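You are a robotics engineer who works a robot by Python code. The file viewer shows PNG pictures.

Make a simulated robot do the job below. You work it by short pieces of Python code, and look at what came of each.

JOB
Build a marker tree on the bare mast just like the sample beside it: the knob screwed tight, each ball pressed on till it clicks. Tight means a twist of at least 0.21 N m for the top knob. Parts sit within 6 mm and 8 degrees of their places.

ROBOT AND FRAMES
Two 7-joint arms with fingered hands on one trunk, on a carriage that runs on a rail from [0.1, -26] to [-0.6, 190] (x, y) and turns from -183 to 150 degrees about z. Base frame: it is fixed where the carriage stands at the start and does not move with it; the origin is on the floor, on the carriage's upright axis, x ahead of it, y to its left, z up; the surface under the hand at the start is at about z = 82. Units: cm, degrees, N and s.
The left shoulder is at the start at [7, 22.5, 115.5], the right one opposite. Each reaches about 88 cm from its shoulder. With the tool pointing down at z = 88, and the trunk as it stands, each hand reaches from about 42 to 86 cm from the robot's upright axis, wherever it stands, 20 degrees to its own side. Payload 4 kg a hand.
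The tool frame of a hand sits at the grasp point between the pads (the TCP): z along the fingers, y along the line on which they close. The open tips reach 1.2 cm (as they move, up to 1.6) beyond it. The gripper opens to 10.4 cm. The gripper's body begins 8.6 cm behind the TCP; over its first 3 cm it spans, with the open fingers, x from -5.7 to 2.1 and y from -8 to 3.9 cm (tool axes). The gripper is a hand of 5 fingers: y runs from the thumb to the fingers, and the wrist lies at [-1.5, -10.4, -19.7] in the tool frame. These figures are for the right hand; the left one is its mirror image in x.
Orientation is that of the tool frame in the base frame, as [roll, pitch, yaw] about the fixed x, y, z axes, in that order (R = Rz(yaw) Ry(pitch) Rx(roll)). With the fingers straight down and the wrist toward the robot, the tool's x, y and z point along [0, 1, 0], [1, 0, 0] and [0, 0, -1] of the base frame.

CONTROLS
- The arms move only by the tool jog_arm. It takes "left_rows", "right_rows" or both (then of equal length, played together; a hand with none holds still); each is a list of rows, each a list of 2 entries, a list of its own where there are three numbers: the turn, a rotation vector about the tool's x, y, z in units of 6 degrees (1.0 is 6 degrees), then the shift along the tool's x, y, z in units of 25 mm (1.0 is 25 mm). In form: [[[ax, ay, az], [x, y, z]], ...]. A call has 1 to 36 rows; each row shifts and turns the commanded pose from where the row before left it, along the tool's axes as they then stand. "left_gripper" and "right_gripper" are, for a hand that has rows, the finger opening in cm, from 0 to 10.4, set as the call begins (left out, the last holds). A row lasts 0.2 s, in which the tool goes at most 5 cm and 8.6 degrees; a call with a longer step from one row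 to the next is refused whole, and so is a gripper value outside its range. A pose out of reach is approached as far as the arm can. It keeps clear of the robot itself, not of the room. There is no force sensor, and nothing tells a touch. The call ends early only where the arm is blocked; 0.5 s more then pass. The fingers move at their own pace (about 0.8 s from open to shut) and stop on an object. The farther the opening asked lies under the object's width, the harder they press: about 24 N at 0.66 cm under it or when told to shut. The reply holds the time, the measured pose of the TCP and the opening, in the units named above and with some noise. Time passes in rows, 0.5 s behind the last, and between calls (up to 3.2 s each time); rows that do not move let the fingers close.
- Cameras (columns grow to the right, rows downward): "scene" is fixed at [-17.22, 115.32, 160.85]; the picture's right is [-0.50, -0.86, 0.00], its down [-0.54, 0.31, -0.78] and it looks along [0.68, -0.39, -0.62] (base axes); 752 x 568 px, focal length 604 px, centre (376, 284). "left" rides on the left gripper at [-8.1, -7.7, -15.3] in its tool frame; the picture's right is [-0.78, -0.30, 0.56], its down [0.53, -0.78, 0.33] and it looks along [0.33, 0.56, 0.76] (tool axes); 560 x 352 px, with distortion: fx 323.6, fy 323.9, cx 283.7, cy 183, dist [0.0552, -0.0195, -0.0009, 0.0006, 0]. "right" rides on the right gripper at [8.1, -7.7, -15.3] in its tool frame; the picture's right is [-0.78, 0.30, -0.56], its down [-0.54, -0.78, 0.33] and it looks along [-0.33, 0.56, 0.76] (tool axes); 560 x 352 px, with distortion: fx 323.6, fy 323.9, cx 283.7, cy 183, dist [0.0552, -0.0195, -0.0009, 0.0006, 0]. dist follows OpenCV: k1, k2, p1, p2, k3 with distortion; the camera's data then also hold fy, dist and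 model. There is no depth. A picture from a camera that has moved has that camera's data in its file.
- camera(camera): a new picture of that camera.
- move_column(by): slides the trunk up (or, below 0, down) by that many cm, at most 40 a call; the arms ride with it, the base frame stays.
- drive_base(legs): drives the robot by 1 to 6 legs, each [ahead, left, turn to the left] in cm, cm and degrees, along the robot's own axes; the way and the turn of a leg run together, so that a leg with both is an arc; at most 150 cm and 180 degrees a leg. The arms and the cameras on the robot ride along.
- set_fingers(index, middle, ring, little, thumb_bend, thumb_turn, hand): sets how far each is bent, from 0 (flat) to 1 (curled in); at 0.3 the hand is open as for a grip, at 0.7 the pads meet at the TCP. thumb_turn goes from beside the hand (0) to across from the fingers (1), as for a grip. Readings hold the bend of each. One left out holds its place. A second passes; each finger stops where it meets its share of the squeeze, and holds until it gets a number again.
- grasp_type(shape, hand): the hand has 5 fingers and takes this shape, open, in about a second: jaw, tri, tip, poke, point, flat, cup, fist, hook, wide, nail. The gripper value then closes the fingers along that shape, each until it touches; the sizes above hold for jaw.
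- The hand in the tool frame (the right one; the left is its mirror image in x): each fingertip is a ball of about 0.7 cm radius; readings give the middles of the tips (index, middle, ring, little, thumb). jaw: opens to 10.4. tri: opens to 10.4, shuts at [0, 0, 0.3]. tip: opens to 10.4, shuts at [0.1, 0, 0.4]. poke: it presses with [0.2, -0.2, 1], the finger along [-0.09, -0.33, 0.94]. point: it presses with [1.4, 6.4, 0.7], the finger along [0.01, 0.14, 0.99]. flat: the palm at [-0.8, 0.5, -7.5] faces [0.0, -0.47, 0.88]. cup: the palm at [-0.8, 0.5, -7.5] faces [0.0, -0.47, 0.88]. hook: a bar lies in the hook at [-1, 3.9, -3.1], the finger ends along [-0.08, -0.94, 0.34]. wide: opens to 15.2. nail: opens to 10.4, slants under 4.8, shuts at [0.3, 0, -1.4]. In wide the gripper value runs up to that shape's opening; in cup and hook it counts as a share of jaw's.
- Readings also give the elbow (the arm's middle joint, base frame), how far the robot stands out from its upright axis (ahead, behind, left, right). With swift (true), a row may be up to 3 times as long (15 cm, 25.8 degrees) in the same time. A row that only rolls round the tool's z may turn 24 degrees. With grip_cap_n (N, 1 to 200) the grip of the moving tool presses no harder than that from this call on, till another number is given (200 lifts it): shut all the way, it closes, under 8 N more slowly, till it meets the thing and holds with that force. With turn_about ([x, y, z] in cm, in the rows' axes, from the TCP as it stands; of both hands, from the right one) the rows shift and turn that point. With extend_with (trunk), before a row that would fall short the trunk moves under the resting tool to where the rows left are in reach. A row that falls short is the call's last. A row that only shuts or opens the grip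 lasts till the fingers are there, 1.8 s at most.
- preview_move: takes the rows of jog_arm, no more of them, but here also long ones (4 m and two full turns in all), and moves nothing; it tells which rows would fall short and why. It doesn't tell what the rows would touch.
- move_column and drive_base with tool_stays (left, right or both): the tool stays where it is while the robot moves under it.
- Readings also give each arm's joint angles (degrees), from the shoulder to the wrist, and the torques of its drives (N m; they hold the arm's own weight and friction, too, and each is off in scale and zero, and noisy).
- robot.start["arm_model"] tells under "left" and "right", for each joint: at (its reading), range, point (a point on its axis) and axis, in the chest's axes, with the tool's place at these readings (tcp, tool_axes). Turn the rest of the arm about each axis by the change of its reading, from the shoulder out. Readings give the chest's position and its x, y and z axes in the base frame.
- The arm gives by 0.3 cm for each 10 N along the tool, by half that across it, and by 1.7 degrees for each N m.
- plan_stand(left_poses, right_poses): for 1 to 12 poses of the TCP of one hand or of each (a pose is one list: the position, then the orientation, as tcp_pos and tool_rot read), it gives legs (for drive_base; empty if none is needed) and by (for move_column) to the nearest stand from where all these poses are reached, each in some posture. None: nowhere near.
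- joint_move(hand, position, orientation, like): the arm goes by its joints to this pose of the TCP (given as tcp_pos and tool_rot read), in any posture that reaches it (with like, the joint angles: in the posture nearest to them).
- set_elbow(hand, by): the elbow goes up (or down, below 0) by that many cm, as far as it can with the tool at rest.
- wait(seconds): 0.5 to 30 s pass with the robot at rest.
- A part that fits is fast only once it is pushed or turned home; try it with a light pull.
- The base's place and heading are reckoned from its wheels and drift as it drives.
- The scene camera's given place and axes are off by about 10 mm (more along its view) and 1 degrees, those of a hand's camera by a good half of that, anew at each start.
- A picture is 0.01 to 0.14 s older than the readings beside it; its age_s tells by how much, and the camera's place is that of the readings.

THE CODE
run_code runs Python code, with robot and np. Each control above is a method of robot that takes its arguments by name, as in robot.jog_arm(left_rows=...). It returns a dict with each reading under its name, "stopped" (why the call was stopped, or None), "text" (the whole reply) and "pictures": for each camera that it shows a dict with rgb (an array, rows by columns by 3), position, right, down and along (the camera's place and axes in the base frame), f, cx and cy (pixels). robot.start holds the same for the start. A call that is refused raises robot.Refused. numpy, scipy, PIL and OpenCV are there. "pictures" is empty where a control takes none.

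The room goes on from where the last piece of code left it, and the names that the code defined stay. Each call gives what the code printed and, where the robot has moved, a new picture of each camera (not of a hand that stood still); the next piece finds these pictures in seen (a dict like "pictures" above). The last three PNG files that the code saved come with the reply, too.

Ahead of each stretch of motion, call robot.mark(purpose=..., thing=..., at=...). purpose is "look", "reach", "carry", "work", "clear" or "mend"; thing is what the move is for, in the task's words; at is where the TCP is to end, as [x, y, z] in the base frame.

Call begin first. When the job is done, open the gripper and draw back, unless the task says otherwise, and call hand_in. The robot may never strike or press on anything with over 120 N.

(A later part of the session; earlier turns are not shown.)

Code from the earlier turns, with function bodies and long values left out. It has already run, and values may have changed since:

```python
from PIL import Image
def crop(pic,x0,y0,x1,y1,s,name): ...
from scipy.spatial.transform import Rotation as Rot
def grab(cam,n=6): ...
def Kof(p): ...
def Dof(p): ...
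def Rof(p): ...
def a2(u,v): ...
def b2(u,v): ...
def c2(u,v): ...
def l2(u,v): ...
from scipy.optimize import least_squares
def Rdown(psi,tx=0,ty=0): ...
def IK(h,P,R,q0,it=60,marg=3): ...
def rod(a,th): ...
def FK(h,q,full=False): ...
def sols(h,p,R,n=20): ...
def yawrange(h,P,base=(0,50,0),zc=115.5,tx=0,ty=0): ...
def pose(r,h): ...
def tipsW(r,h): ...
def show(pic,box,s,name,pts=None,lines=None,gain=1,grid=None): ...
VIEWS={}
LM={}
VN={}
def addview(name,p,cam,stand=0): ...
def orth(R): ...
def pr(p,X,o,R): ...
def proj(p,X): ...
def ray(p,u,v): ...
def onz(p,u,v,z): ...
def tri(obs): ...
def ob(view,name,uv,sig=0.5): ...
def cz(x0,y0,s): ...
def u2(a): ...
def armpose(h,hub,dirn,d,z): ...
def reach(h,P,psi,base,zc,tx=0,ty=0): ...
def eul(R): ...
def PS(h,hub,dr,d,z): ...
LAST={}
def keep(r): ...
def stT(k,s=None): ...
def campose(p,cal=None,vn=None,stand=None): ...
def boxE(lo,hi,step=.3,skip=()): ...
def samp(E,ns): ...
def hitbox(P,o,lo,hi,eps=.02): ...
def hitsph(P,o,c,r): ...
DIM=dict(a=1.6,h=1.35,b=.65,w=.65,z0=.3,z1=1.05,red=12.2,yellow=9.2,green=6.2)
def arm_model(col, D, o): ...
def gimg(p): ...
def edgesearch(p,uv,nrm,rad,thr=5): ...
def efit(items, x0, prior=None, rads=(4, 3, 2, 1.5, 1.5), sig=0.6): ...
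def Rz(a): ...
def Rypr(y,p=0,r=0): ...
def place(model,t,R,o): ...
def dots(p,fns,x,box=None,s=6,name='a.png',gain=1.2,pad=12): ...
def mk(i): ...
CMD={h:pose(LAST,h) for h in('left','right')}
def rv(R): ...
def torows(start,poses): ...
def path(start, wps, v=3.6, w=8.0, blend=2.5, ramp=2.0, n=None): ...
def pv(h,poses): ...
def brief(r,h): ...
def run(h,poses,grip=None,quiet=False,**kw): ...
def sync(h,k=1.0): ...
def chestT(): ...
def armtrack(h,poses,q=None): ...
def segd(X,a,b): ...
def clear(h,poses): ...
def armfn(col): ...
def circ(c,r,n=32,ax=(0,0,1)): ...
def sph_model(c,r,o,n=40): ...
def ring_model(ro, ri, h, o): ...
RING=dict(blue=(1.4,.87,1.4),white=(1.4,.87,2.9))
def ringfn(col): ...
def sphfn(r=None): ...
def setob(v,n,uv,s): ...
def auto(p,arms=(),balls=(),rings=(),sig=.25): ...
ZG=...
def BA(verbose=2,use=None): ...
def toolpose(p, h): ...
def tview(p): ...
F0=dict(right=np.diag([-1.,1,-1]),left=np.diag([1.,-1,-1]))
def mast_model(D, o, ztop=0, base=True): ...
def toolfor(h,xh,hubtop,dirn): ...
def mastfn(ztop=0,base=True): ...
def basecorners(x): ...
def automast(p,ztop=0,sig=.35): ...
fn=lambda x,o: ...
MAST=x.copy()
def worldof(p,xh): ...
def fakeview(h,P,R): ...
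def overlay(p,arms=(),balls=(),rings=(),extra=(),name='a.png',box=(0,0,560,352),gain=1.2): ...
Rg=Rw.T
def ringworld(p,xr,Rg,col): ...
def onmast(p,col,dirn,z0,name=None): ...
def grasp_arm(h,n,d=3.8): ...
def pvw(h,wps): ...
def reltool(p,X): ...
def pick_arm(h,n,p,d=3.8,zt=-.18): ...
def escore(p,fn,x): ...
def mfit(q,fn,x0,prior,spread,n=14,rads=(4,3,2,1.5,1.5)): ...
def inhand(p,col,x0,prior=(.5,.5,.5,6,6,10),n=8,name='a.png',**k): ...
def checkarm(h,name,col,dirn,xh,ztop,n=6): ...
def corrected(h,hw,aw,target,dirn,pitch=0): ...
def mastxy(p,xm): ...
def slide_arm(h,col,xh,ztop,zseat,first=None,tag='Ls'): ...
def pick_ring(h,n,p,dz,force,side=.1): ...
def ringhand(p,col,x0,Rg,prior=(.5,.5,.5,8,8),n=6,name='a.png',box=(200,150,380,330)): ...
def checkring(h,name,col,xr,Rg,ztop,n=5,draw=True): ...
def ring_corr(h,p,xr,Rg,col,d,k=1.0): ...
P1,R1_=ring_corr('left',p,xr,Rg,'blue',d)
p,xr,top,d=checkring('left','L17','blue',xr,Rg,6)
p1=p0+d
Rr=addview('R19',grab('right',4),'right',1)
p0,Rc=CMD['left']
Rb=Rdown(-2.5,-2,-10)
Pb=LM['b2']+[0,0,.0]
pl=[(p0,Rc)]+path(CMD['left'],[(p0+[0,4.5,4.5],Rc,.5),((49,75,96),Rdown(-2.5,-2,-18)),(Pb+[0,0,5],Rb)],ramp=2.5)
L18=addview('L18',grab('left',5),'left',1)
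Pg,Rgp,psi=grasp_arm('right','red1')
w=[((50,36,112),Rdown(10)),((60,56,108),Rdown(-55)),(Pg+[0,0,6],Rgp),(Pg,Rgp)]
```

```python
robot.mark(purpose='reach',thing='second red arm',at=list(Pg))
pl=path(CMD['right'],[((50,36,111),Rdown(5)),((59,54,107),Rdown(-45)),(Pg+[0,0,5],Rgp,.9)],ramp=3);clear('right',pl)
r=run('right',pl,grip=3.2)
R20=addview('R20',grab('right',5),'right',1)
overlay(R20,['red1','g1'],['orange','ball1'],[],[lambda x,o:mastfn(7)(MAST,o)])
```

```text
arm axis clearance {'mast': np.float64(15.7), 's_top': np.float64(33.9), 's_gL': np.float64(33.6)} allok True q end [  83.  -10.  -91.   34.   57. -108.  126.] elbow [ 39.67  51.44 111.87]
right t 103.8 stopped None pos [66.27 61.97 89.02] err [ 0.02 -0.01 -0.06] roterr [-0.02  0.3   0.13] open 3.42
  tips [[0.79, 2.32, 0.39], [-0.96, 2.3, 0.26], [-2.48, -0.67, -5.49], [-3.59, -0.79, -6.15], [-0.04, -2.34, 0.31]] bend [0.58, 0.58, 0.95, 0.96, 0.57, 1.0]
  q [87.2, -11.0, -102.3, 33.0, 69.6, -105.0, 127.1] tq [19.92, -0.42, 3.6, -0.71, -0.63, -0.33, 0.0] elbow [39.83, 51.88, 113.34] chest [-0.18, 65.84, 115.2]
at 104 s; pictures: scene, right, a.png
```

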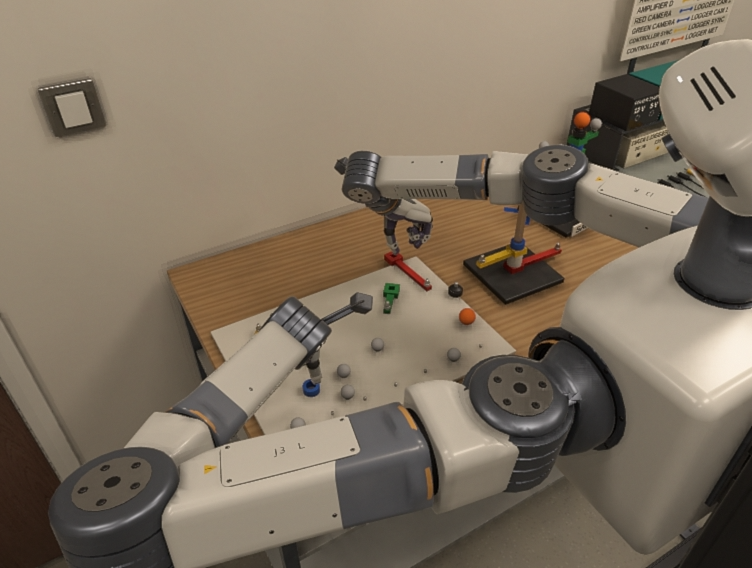

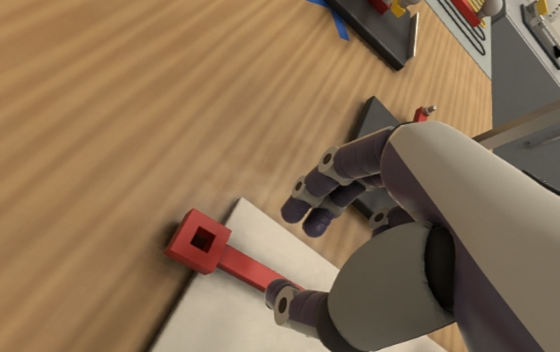

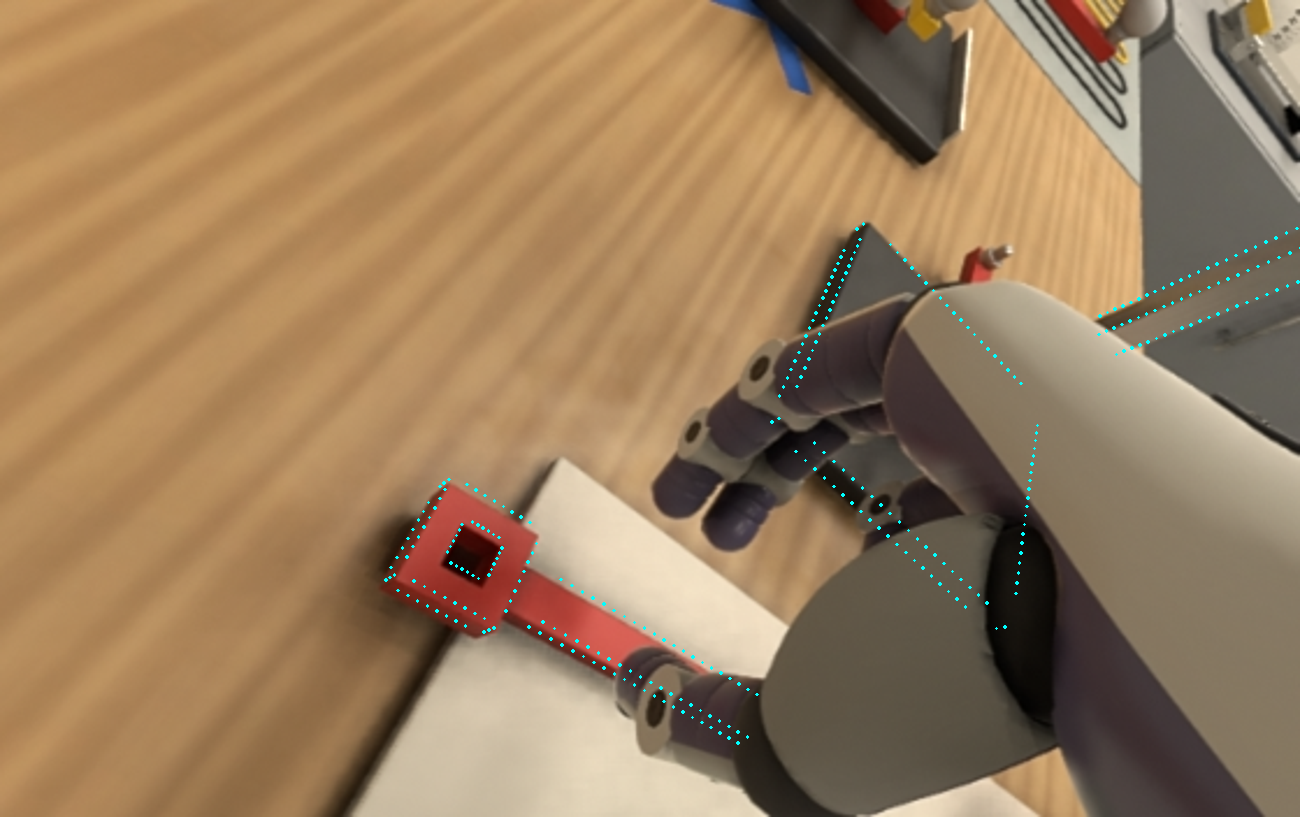

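```python
auto(R20,['red1']);ob('R20','m2',(241.2,197.3),.7)
auto(L18,['g2'],['ball1','ball2','ball3'],['b2'])
ZG[0].append('red1hub')
BA(1);MAST[:3]=np.mean([LM['bc%d'%i] for i in range(4)],0);print(MAST,LM['red1hub'],VN['R20'])
Pg=pick_arm('right','red1',R20,zt=-.2)
robot.mark(purpose='carry',thing='second red arm',at=[50.4,43,91.8])
p0,Rc=CMD['right']
r=run('right',path(CMD['right'],[(p0+[0,0,4],Rc,.5)]))
R21=addview('R21',grab('right',4),'right',1)
xh=inhand(R21,'red',[3.8,0,-.18,0,0,0],n=12)
```

```text
R20 [('red1', 0.14, 123.0, -175.1)]
L18 [('g2', 0.19, 106.0, 0.2), ('ball1', 0.17, 43.0, 1.2), ('ball2', 0.15, 42.0, 1.21), ('ball3', 0.15, 43.0, 1.21), ('b2', 0.19, 96.0)]
{'scene': array([-0.3 ,  0.6 , -1.04,  0.81,  0.69, -0.18]), 'left': array([ 0.1 ,  0.27,  0.17,  0.2 , -0.09,  0.14]), 'right': array([-0.58, -0.1 ,  0.5 , -0.79, -0.08, -0.03])} {0: array([0.  , 0.05, 0.02]), 1: array([0., 0., 0.])} cost 65.2 477
sd [0.15 0.17 0.11 0.1  0.08 0.05 0.05 0.05 0.05 0.08 0.08 0.07 0.05 0.06 0.06 0.1  0.09 0.07 0.09 0.11 0.1 ]
[('L0', 'tl2', [-0.7, -1.4]), ('R0', 'tr0', [-0.1, 1.2]), ('R0', 'tr2', [0.4, 2.0]), ('R2', 'tr0_2', [-1.3, 0.5]), ('R2', 'tr1_2', [-0.2, 1.0])]
[54.18 42.88 83.54 -2.63] [70.05 62.33 84.23] [ 0.01 -0.07  0.03  0.07  0.   -0.02]
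move [-0.01  0.12 -4.95] to [66.24 62.1  84.13]
right t 105.3 stopped None pos [66.35 62.05 83.94] err [ 0.11 -0.05 -0.19] roterr [-0.12  0.29  0.23] open 3.42
  tips [[0.79, 2.32, 0.39], [-0.96, 2.3, 0.26], [-2.48, -0.67, -5.49], [-3.59, -0.79, -6.15], [-0.04, -2.34, 0.31]] bend [0.58, 0.58, 0.95, 0.96, 0.57, 1.0]
  q [81.8, -13.9, -103.0, 26.5, 66.7, -100.5, 126.1] tq [19.11, -1.82, 2.99, -1.13, -0.65, -0.33, -0.09] elbow [38.83, 53.39, 110.12] chest [-0.2, 65.84, 115.19]
right t 107.1 stopped None pos [66.35 62.05 83.96] err [ 0.11 -0.05 -0.17] roterr [-0.12  0.29  0.23] open 1.34
  tips [[0.76, 1.06, 0.42], [-0.86, 1.13, 0.3], [-2.51, -0.67, -5.6], [-3.63, -0.76, -6.25], [-0.01, -1.36, 0.21]] bend [0.68, 0.68, 0.95, 0.97, 0.64, 1.0]
  q [81.9, -13.9, -103.0, 26.5, 66.7, -100.5, 126.1] tq [18.96, -1.5, 2.96, -0.87, -0.65, -0.32, -0.1] elbow [38.83, 53.39, 110.12] chest [-0.19, 65.85, 115.19]
right t 108.4 stopped None pos [66.34 62.13 87.99] err [ 0.1   0.03 -0.14] roterr [-0.12  0.29  0.23] open 0.96
  tips [[1.0, 0.96, 0.31], [-0.64, 1.0, 0.31], [-2.52, -0.43, -6.53], [-3.74, -0.6, -6.98], [-0.06, -1.3, 0.2]] bend [0.69, 0.68, 1.0, 1.0, 0.64, 1.0]
  q [85.7, -11.6, -100.7, 31.6, 67.1, -104.6, 126.7] tq [19.92, -0.6, 3.75, -0.68, -0.58, -0.46, -0.08] elbow [39.42, 52.22, 112.54] chest [-0.19, 65.85, 115.19]
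in hand [ 3.77 -0.28 -0.4   2.67  3.43 -1.56] sd [0.02 0.03 0.05 0.33 0.6  0.73] rms 0.15 103 71
at 108 s; pictures: scene, right, a.png
```

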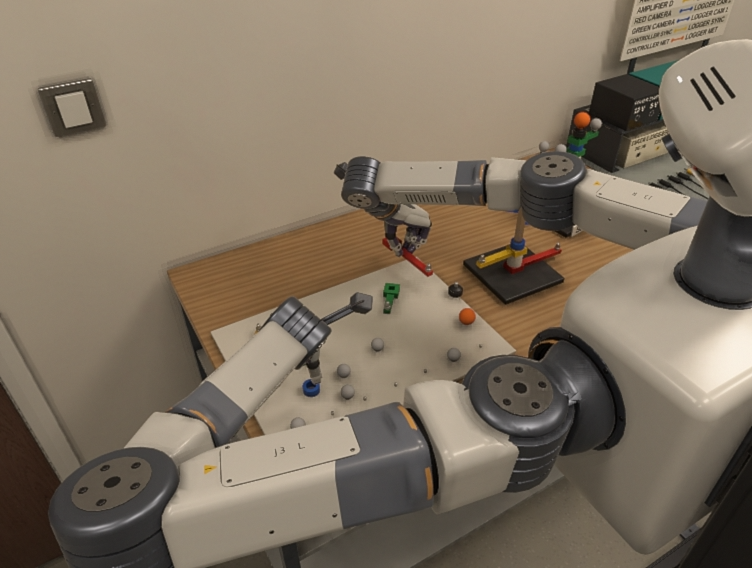

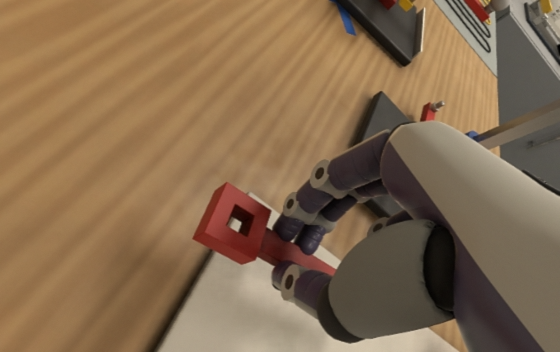

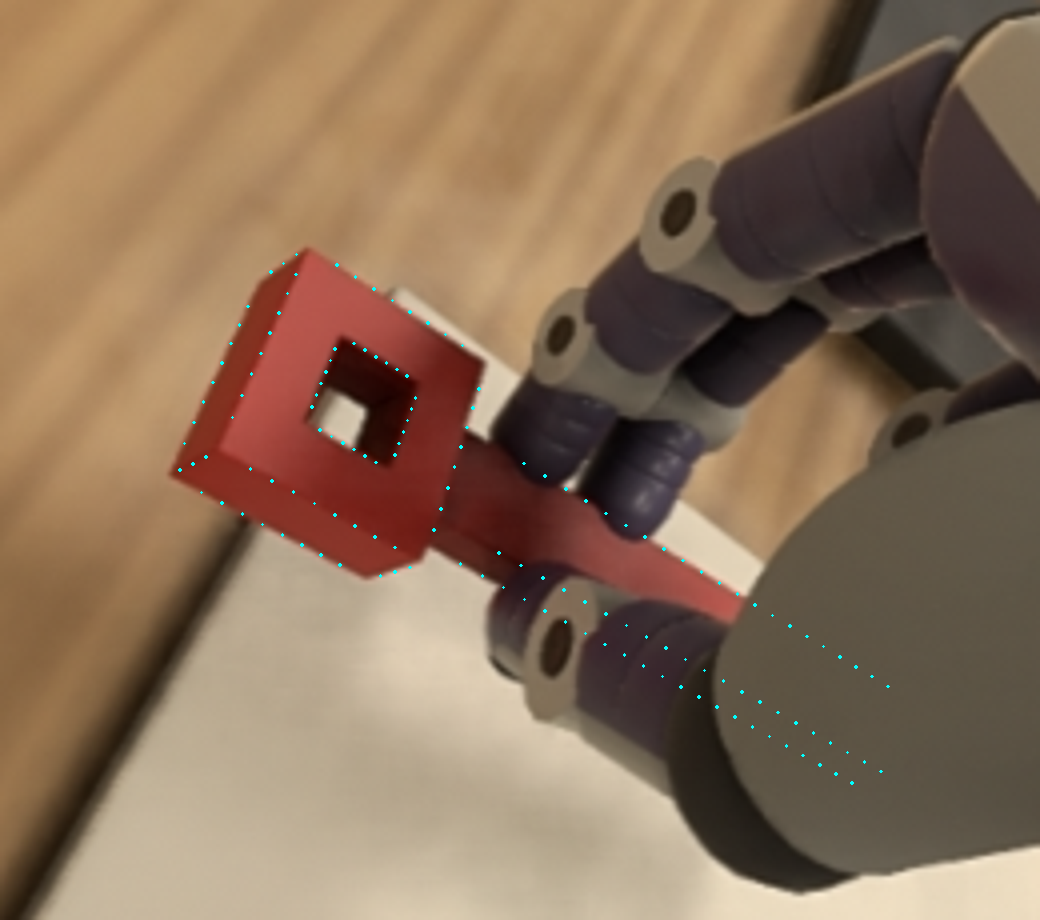

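```python
Pt,Rt=toolfor('right',xh,[MAST[0]-.1,MAST[1],107.0],MAST[3]+180)
pl=path(CMD['right'],[((62,58,100),Rdown(-87)),((53.5,48,106.8),Rt),(Pt,Rt,.7)],v=3.6,w=8,ramp=3);clear('right',pl);pv('right',pl+[(Pt+[0,0,-15],Rt)])
r=run('right',pl)
p,xh,hw,aw,xm=checkarm('right','R22','red',180,xh,7)
```

```text
arm axis clearance {'mast': np.float64(17.4), 's_top': np.float64(39.1), 's_gL': np.float64(37.1)} allok True q end [ 125.   29. -118.   97.  104. -114.  150.] elbow [ 32.49  28.36 131.83]
15 every row is in reach
right fingertips at the last pose, as now bent (base frame): [[51.3, 41.8, 91.5], [49.6, 42.0, 91.6], [48.3, 43.8, 98.4], [47.2, 44.0, 99.0], [50.5, 44.2, 91.5]]
right t 111.6 stopped None pos [ 50.21  42.81 106.79] err [-0.08 -0.14 -0.04] roterr [0.03 0.05 0.  ] open 1.0
  tips [[1.0, 0.96, 0.31], [-1.32, 0.9, 0.26], [-2.47, -0.46, -6.56], [-3.68, -0.67, -7.14], [0.07, -1.3, 0.2]] bend [0.68, 0.7, 1.0, 1.0, 0.64, 1.0]
  q [128.6, 26.8, -124.3, 97.0, 106.7, -109.3, 148.7] tq [15.15, -1.95, 5.82, -3.08, -0.3, -0.74, -0.03] elbow [31.92, 29.62, 134.1] chest [-0.11, 65.77, 115.43]
in hand [ 3.77 -0.17 -0.09 -2.78  0.55 14.04] sd [0.02 0.04 0.09 0.44 0.69 1.13] rms 0.16 68 41
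hub [ 54.09  42.7  106.61] [171.69  -2.64  16.  ] mast in this view [53.93 42.69 83.19 -2.12] 0.14 153
hub-mast [0.16 0.02] dyaw -5.679853737969751
at 112 s; pictures: scene, right, a.png
```

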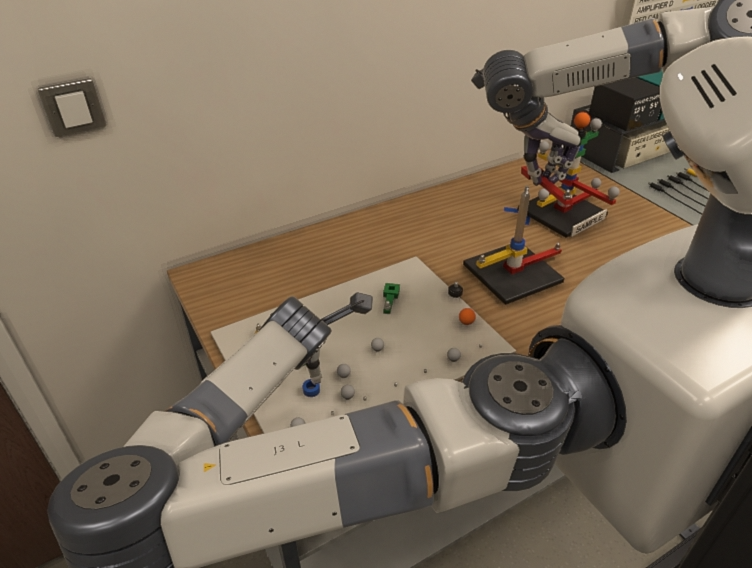

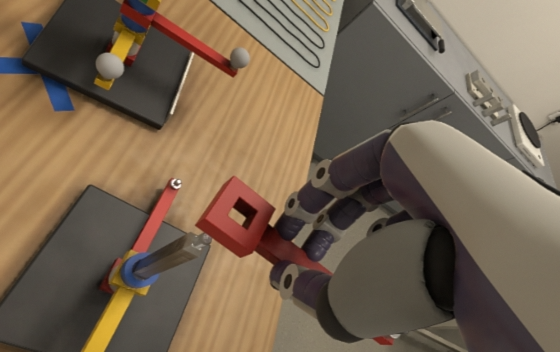

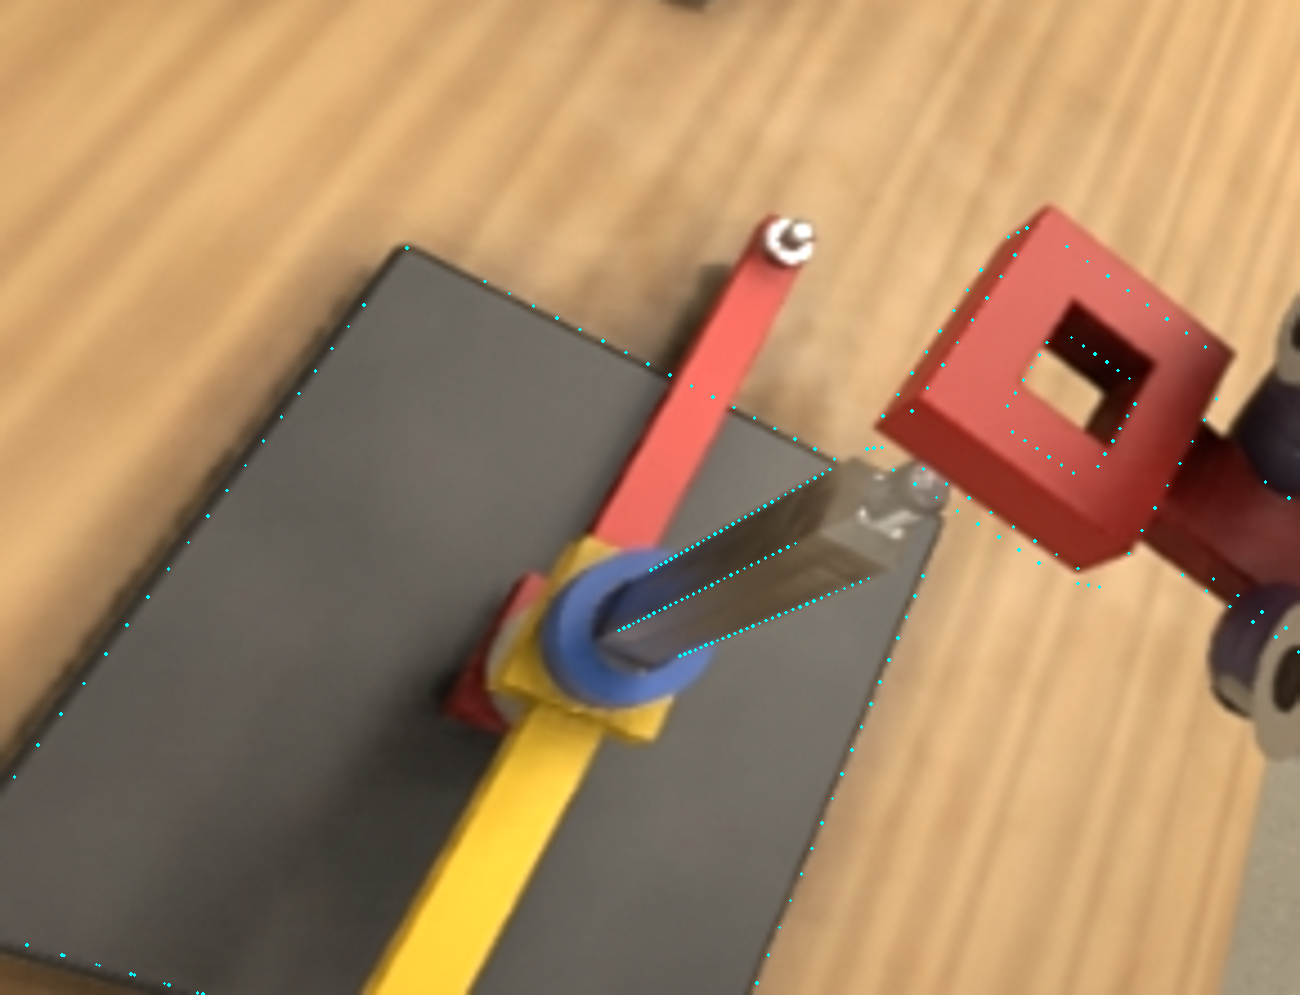

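```python
def inhand(p,col,x0,prior=(.5,.5,.5,6,6,10),n=8,name='a.png',**k):
    h=p['cam'];q=tview(p);fn=lambda x,o: place(lambda ol:arm_model(col,DIM,ol),x[:3],F0[h]@Rypr(*x[3:]),o)
    x=mfit(q,fn,x0,prior,[.15,.15,.1,3,2,4],n);sc=mfit.score
    if sc<56:
        s=1 if h=='right' else -1
        for yw in(-10,-7,-4,0,4,7,10):
            x2=mfit(q,fn,[x0[0],-s*3.8*np.radians(yw),-.15,yw,0,0],prior,[.15,.15,.1,2,2,3],4)
            if mfit.score>sc:x,sc=x2,mfit.score
        x=efit([(q,fn)],x,prior=prior,rads=(1.5,));mfit.score=sc
    print('in hand',x,'rms',round(efit.rms,2),efit.n,round(sc))
    if name:dots(q,[fn],x,box=(150,120,410,350),name=name,s=4)
    return x
xh=inhand(R22 if 'R22' in dir() else VIEWS['R22'],'red',[3.8,0,-.3,0,2,0])
p=VIEWS['R22'];hw,aw=worldof(p,xh);print(hw,aw,mastxy(p,xm))
automast(p,7);auto(p,[],['s_yL','s_rF']);BA(1);MAST[:3]=np.mean([LM['bc%d'%i] for i in range(4)],0);print(MAST,VN['R22'])
xh=inhand(p,'red',xh,name=None);hw,aw=worldof(p,xh);xm=efit([(p,mastfn(7))],MAST,prior=[.5,.5,.02,.5],rads=(3,2,1.5));print(hw,aw,xm,mastxy(p,xm))
```

```text
in hand [ 3.75  0.26 -0.18 -5.77  0.15 -0.69] rms 0.13 101 79
[ 54.03  42.28 106.72] [168.68  -2.93   1.44] [53.96 42.72]
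R22 mast [53.93 42.69 83.21 -2.06] 0.12 151
R22 [('s_yL', 0.11, 44.0, 1.2), ('s_rF', 0.12, 42.0, 1.2)]
{'scene': array([-0.33,  0.52, -1.07,  0.86,  0.67, -0.15]), 'left': array([ 0.1 ,  0.26,  0.16,  0.25, -0.11,  0.13]), 'right': array([-0.56, -0.11,  0.51, -0.74, -0.02, -0.06])} {0: array([0.03, 0.02, 0.02]), 1: array([0., 0., 0.])} cost 71.2 491
sd [0.14 0.17 0.11 0.09 0.07 0.05 0.05 0.05 0.05 0.08 0.08 0.06 0.05 0.06 0.05 0.09 0.09 0.07 0.09 0.11 0.1 ]
[('L0', 'tl2', [-0.6, -1.7]), ('R0', 'tr0', [-0.3, 1.0]), ('R0', 'tr2', [0.3, 1.8]), ('R2', 'tr0_2', [-1.2, 0.6]), ('R2', 'tr1_2', [-0.1, 1.1])]
[54.13 42.89 83.56 -2.63] [ 0.03  0.01  0.   -0.02  0.08  0.03]
in hand [ 3.75  0.26 -0.17 -5.8   0.2  -0.76] rms 0.13 101 79
[ 54.08  42.3  106.71] [168.62  -2.81   1.33] [54.03 42.75 83.19 -2.18] [54.06 42.79]
at 112 s; pictures: a.png
```

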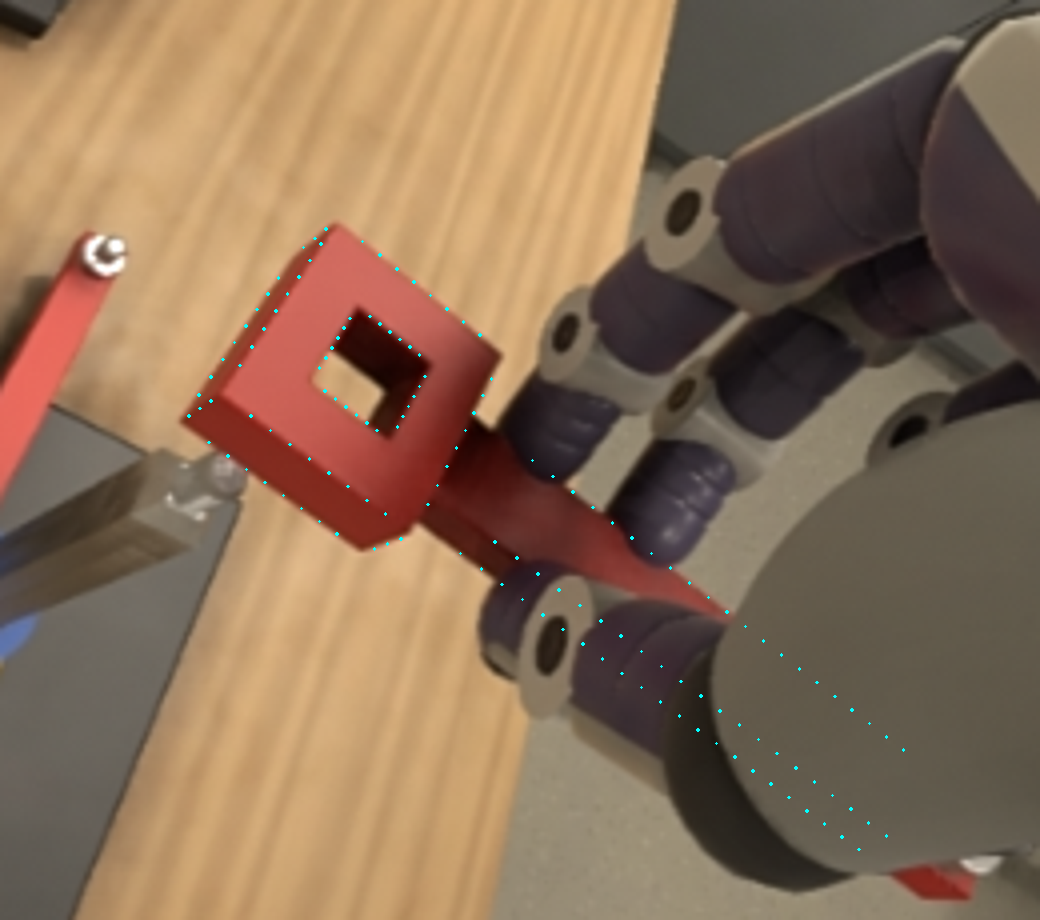

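```python
mt=onz(p,*cz(150,120,4)(226,472),103.03);print(mt)
mx=.5*(mt[:2]+mastxy(p,xm))
P1,R1_=corrected('right',hw,aw,[*mx,104.9],MAST[3]+180.2,-1)
r=run('right',path(CMD['right'],[(P1,R1_,.35),(P1+[0,0,-1.7],R1_,.18)]))
p,xh,hw,aw,xm=checkarm('right','R23','red',180,xh,7)
show(p,(180,160,295,265),9,'a.png',gain=1.3)
```

```text
[ 54.19  42.91 103.03]
right t 113.5 stopped None pos [ 50.42  42.98 103.24] err [0.14 0.08 0.04] roterr [-0.33  0.17 -0.23] open 1.05
  tips [[0.82, 1.01, 0.34], [-1.32, 0.9, 0.26], [-2.47, -0.46, -6.56], [-3.68, -0.67, -7.14], [-0.06, -1.33, 0.15]] bend [0.69, 0.7, 1.0, 1.0, 0.64, 1.0]
  q [126.5, 29.4, -124.7, 104.0, 99.4, -103.2, 147.1] tq [13.95, -2.14, 5.96, -2.61, -0.48, -0.53, -0.02] elbow [32.01, 28.37, 132.64] chest [-0.11, 65.78, 115.43]
in hand [ 3.62  0.1  -0.17 -3.8  -0.16 -0.76] rms 0.16 98 71
hub [ 53.91  43.03 103.15] [179.38  -1.71   0.13] mast in this view [54.09 43.01 83.59 -2.25] 0.22 154
hub-mast [-0.18  0.02] dyaw 2.016058447452167
at 114 s; pictures: scene, right, a.png
```

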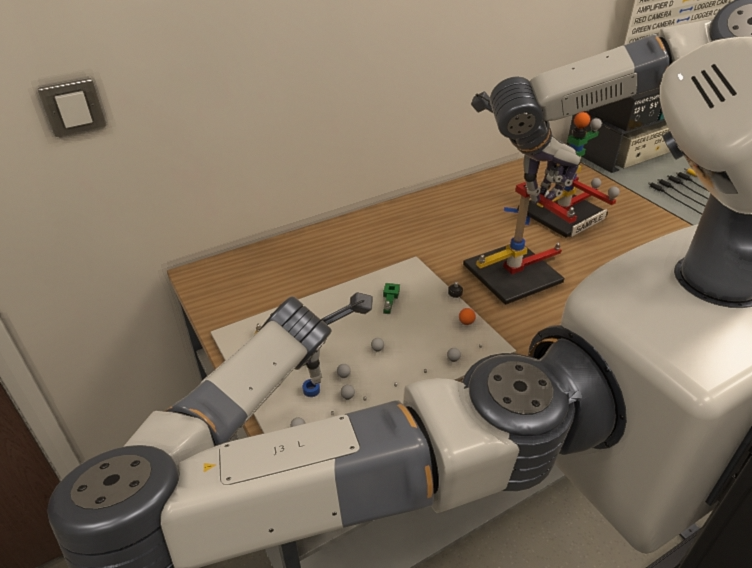

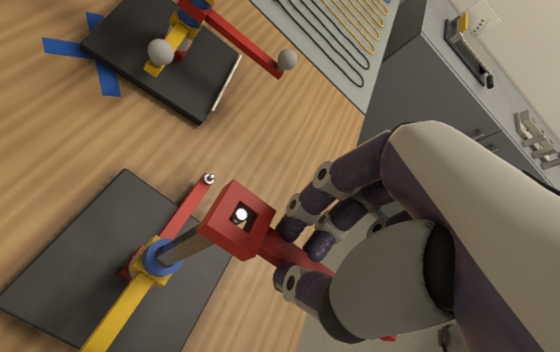

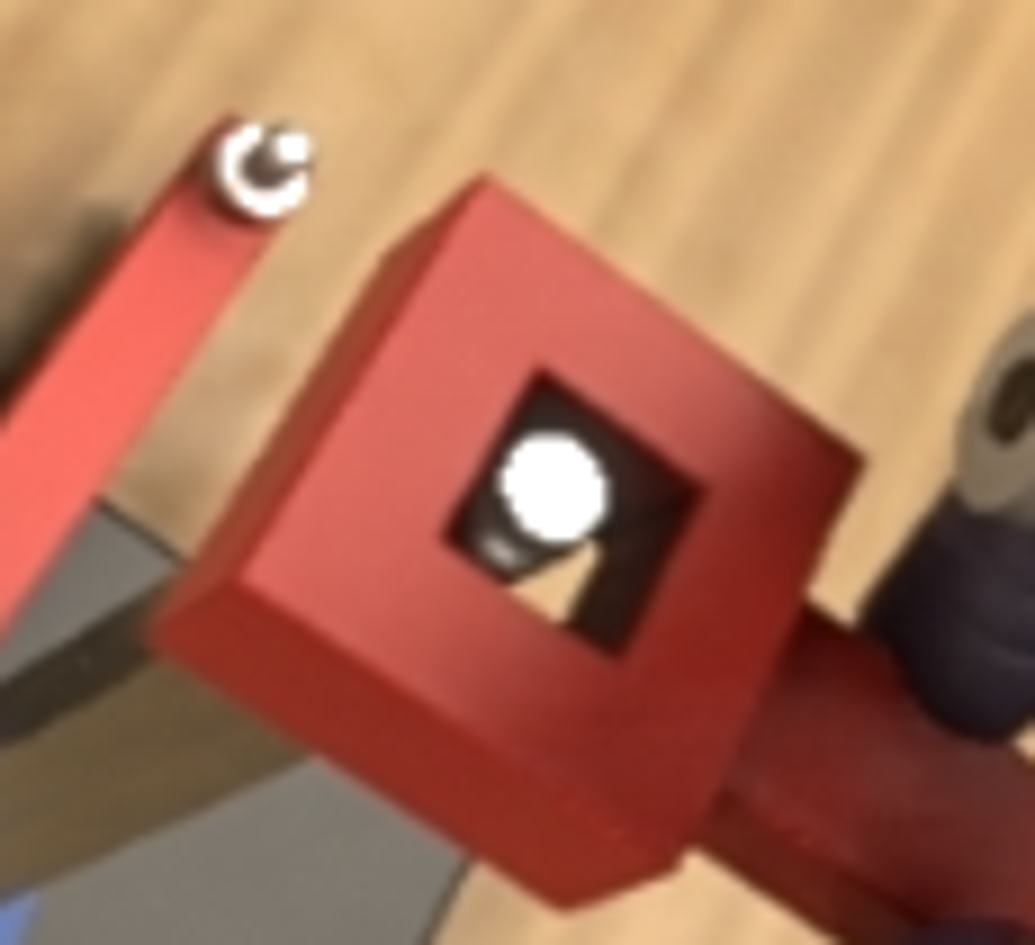

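```python
mt=onz(p,*cz(180,160,9)(553,487),103.05);print(mt,hw)
mx=.7*mt[:2]+.3*mastxy(p,xm)
P1,R1_=corrected('right',hw,aw,[*mx,hw[2]],MAST[3]+180.5,-1.3)
p,xh=slide_arm('right','red',xh,hw[2],92.05,(P1,R1_),'Rs')
```

```text
[ 54.08  42.94 103.05] [ 53.91  43.03 103.15]
in hand [ 4.18 -0.5  -0.31 -4.75 -8.1   0.93] rms 0.17 55 29
z 99.47 err [ 0.12 -0.12 -0.05] tq [15.16, -1.48, 5.8] open 0.37
in hand [ 4.5  -0.15 -0.07 -5.21 -6.72  4.71] rms 0.24 61 30
z 95.77 err [ 0.07  0.03 -0.03] tq [14.74, -1.87, 6.25] open 0.08
in hand [ 3.98  0.04  1.05 -1.7  -0.27 23.9 ] rms 0.26 65 30
z 92.07 err [-0.08  0.02  0.22] tq [12.9, -1.57, 5.34] open 0.01
STOP: sticking
at 120 s; pictures: scene, right
```

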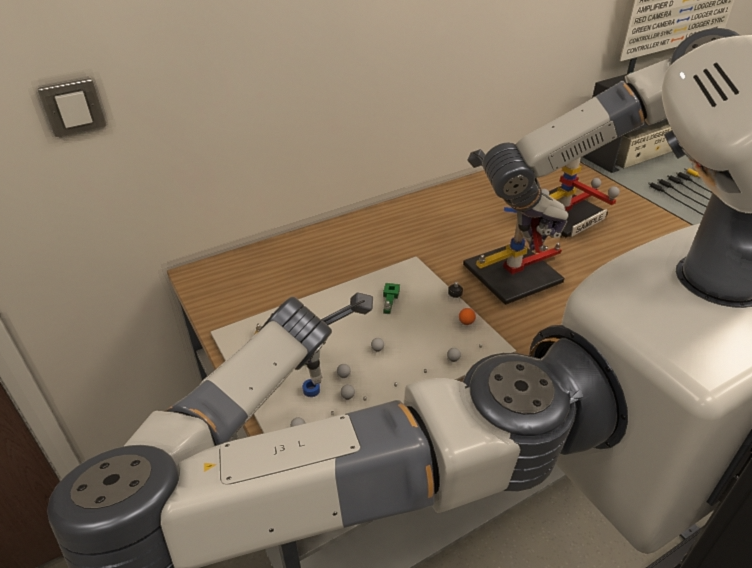

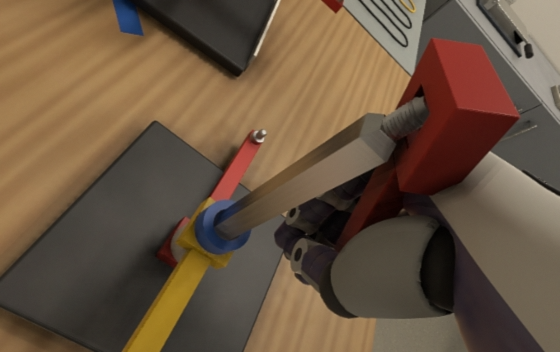

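```python
ks=[k for k in VIEWS if k.startswith('Rs')];print(ks)
Rn=addview('R24',grab('right',6),'right',1);Sn=addview('S24',grab('scene',8),'scene');Ln=addview('L24',grab('left',4),'left',1)
im=Image.new('RGB',(1300,1300))
im.paste(show(VIEWS[ks[0]],(160,100,485,352),2,None,gain=1.5),(0,0));im.paste(show(VIEWS[ks[1]],(160,60,485,352),2,None,gain=1.5),(650,0));im.paste(show(Rn,(160,0,560,352),2,None,gain=1.6),(0,590));im.save('a.png')
show(Sn,(470,140,600,280),9,'b.png',gain=1.5)
show(Rn,(330,20,540,270),5,'c.png',gain=1.7)
brief(LAST,'right')
```

```text
['Rs53', 'Rs54', 'Rs55']
right t 120.0 stopped None pos [50.37 42.94 92.29] err [-0.08  0.02  0.22] roterr [ 0.11 -0.89  0.07] open 0.01
  tips [[0.77, 0.55, 0.4], [-1.0, -0.74, -0.24], [-2.47, -0.46, -6.56], [-3.62, -0.56, -7.05], [0.14, 0.29, -0.16]] bend [0.7, 0.75, 1.0, 1.0, 0.76, 1.0]
  q [115.5, 27.5, -129.8, 105.2, 91.5, -93.5, 156.9] tq [12.9, -1.57, 5.34, -1.8, -0.44, 0.15, -0.31] elbow [35.38, 28.95, 127.61] chest [-0.31, 65.78, 115.57]
at 120 s; pictures: a.png, b.png, c.png
```

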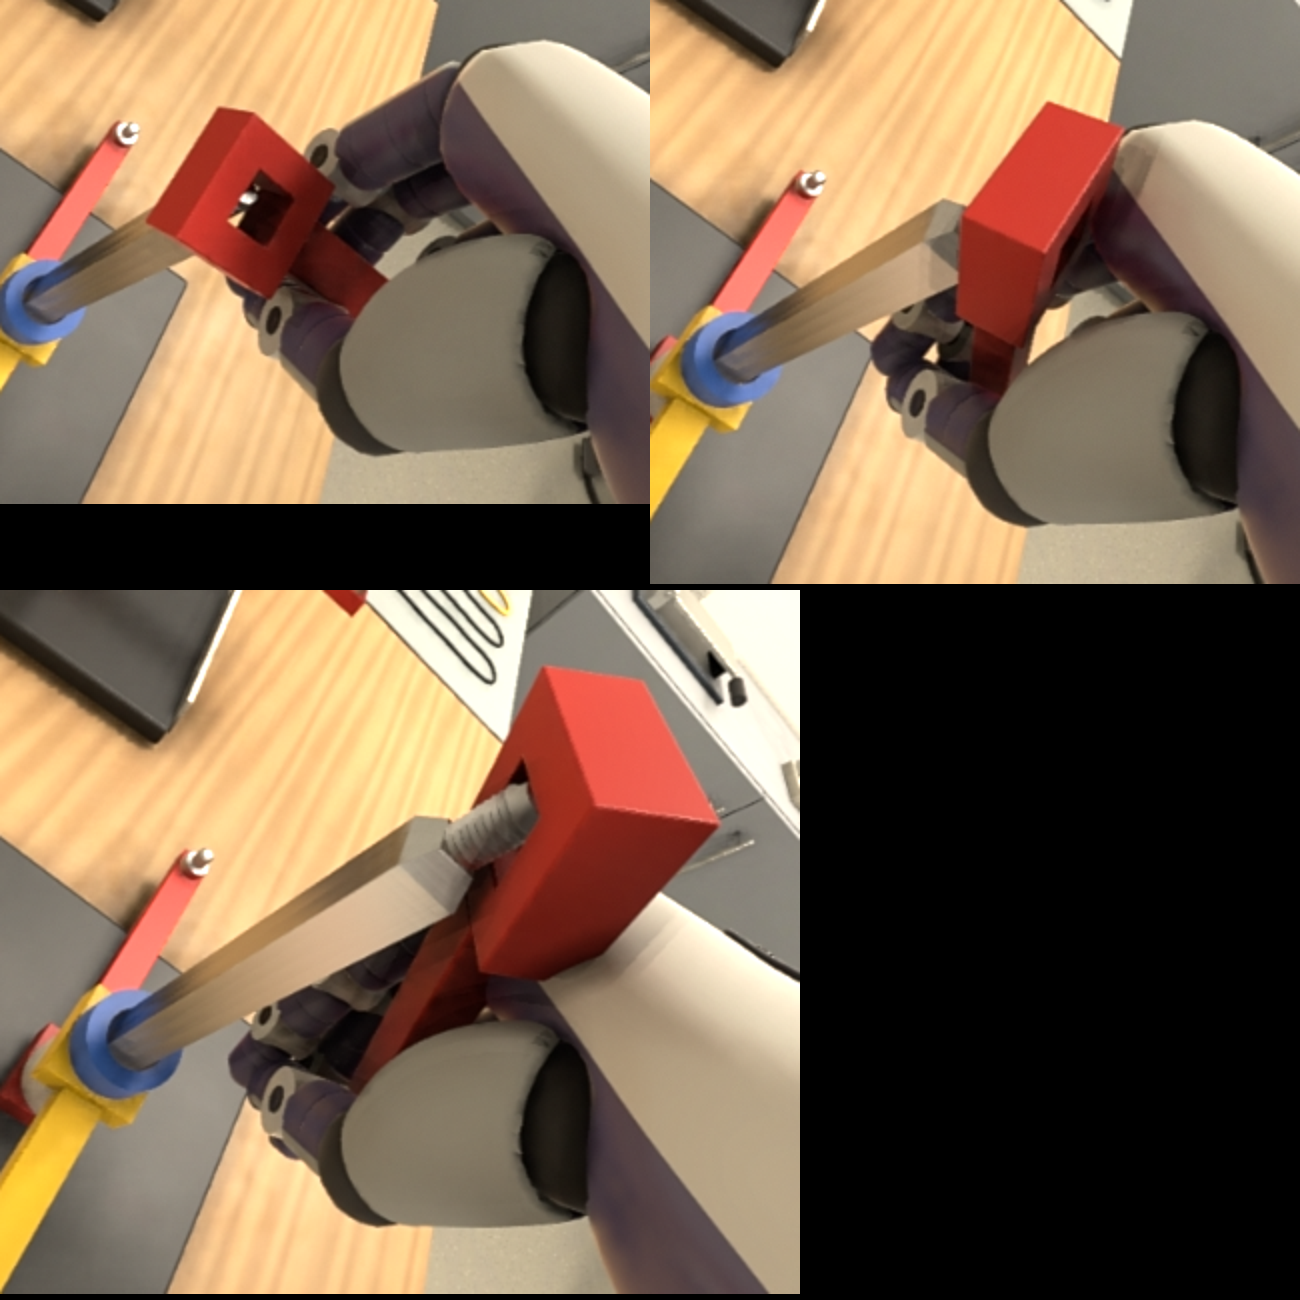

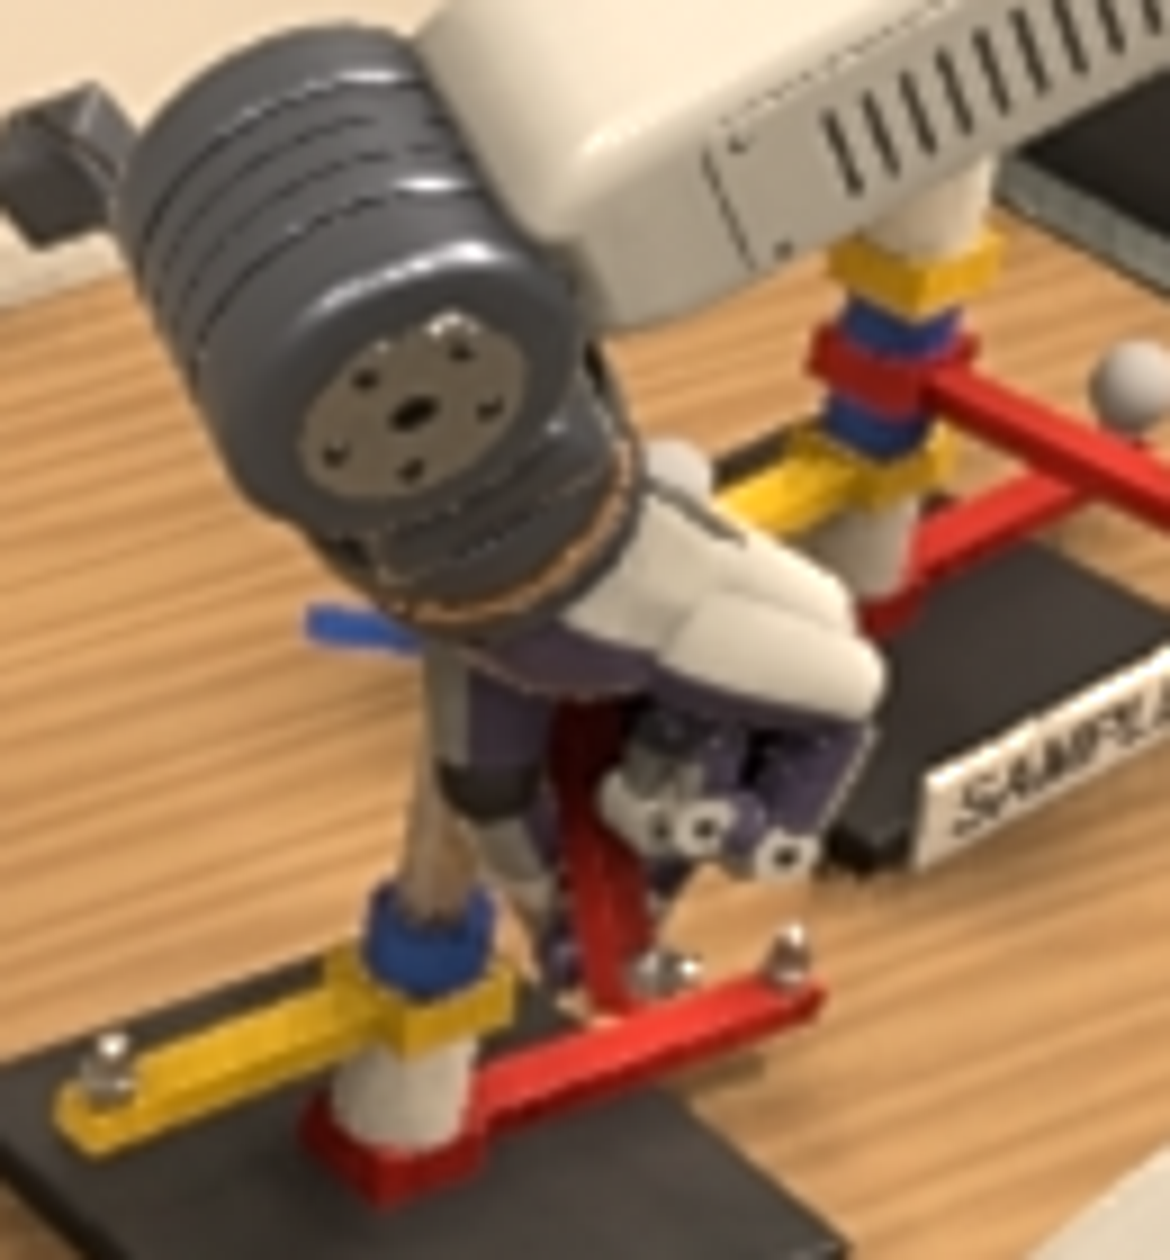

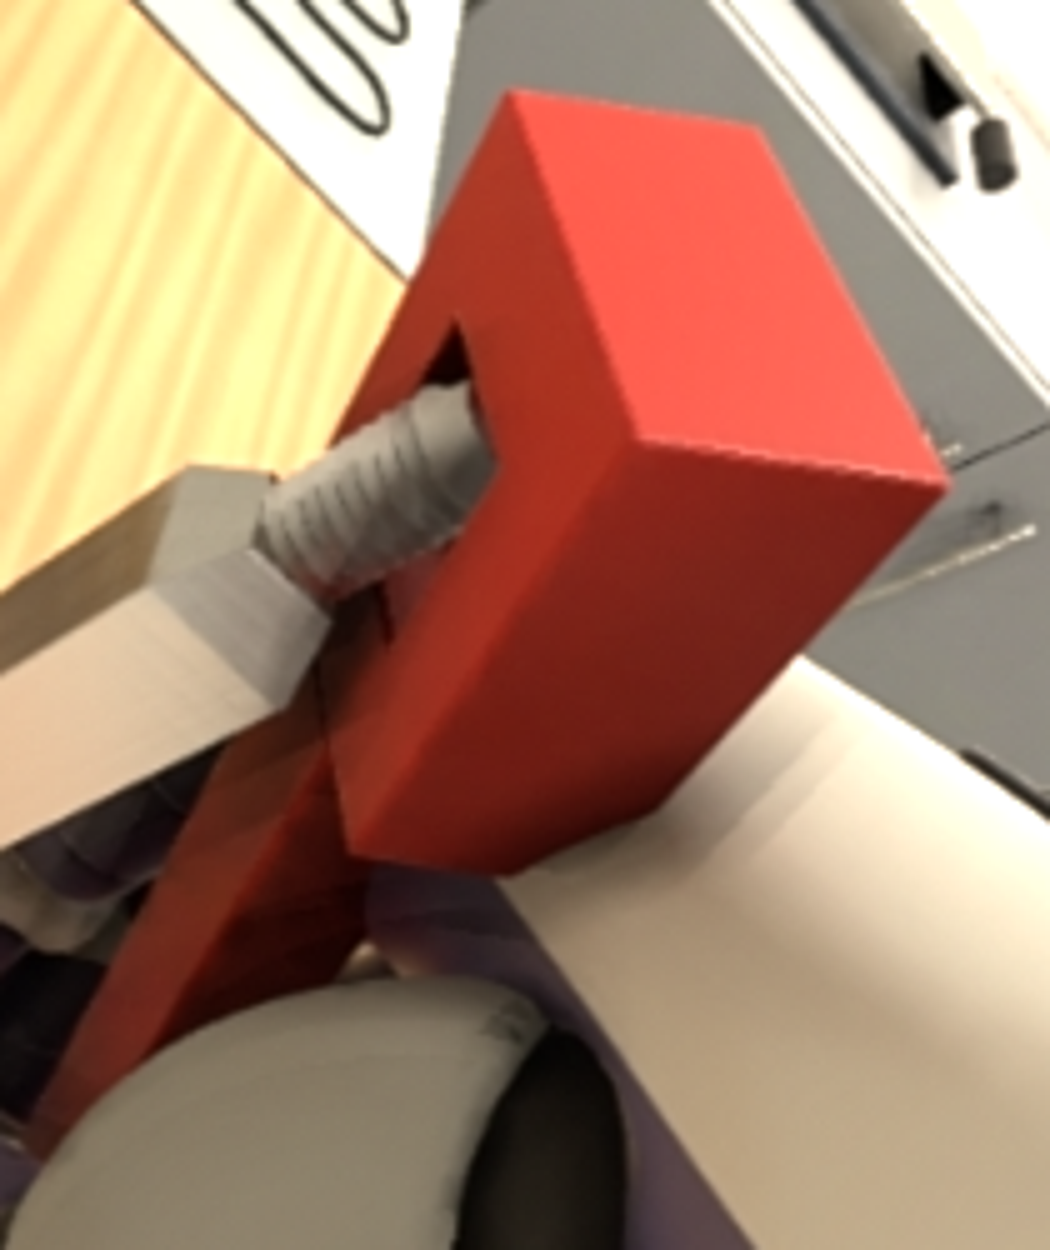

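```python
f=cz(330,20,5)
# hub corners in the part frame (x along bar, z=0 top, z=-h bottom)
h_=DIM['h'];a_=1.5
def solve(p,obs,x0):
    P=np.array([o[0] for o in obs],float);U=np.array([o[1] for o in obs])
    s=least_squares(lambda x:(proj(p,P@Rypr(*x[3:]).T+x[:3])-U).ravel(),x0);return s.x,np.abs(s.fun).max()
for sg in(1,-1):
    obs=[((-a_,sg*a_,-h_),f(512,90)),((-a_,sg*a_,0),f(757,127)),((-a_,-sg*a_,0),f(949,483)),((-a_,-sg*a_,-h_),f(640,440)),((a_,-sg*a_,-h_),f(350,850)),((-.64,sg*.64,-h_),f(457,318)),((-.64,-sg*.64,-h_),f(499,465))]
    x,e=solve(Rn,obs,[53.3,42.9,103.5,177,55,0]);print(sg,x,e)
    if e<4:xb=x
xb=efit([(Rn,armfn('red'))],xb,rads=(3,2,1.5));print(xb,efit.rms)
dots(Rn,[armfn('red'),lambda x,o:mastfn(7)(MAST,o)],xb,box=(200,0,560,352),name='a.png',gain=1.5)
dots(Sn,[armfn('red')],xb,box=(480,160,580,280),s=10,name='b.png',gain=1.5)
Rp=Rypr(*xb[3:]);T=tipsW(LAST,'right')
print('tips in part frame',(T-xb[:3])@Rp);print('mast tip in part frame',(np.array([MAST[0],MAST[1],103.03])-xb[:3])@Rp)
p_,R_=pose(LAST,'right');print('bar end in tool',(np.array([[12.27,0,-h_],[12.27,0,-h_+.9],[0,0,0],[1.5,0,0]])@Rp.T+xb[:3]-p_)@R_)
for k in ks[:2]:
    pk=VIEWS[k];best=None
    for pt in(15,25,35,45):
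        x=mfit(pk,armfn('red'),[53.8,42.9,103.3,177,pt,0],[1,1,1,8,10,8],[.3,.2,.3,4,4,4],8)
        if best is None or mfit.score>best[0]:best=(mfit.score,x)
    print(k,best)
```

```text
1 [ 52.85  42.61 103.25 174.49  60.62 -17.6 ] 1.0205698013177198
-1 [ 53.6   44.18 103.61  93.77  42.58 -21.94] 8.35334888469606
[ 52.91  42.73 103.31 174.79  60.32 -17.36] 0.19786537381543937
tips in part frame [[10.77  1.69 -3.83]
 [11.17  0.09 -2.25]
 [ 6.37 -0.81  2.04]
 [ 6.52 -1.14  3.24]
 [10.61  1.26 -3.07]]
mast tip in part frame [-0.35  0.1  -1.21]
bar end in tool [[ -2.35  -0.72   0.27]
 [ -3.12  -0.55  -0.15]
 [  2.52   0.38 -11.02]
 [  1.78   0.28  -9.71]]
Rs53 (32.63946092948122, array([ 54.02,  43.73, 103.85, 179.  ,  34.64,   4.45]))
Rs54 (23.40801174487512, array([ 53.84,  43.36, 104.09, 178.86,  51.37,   7.12]))
at 120 s; pictures: a.png, b.png
```

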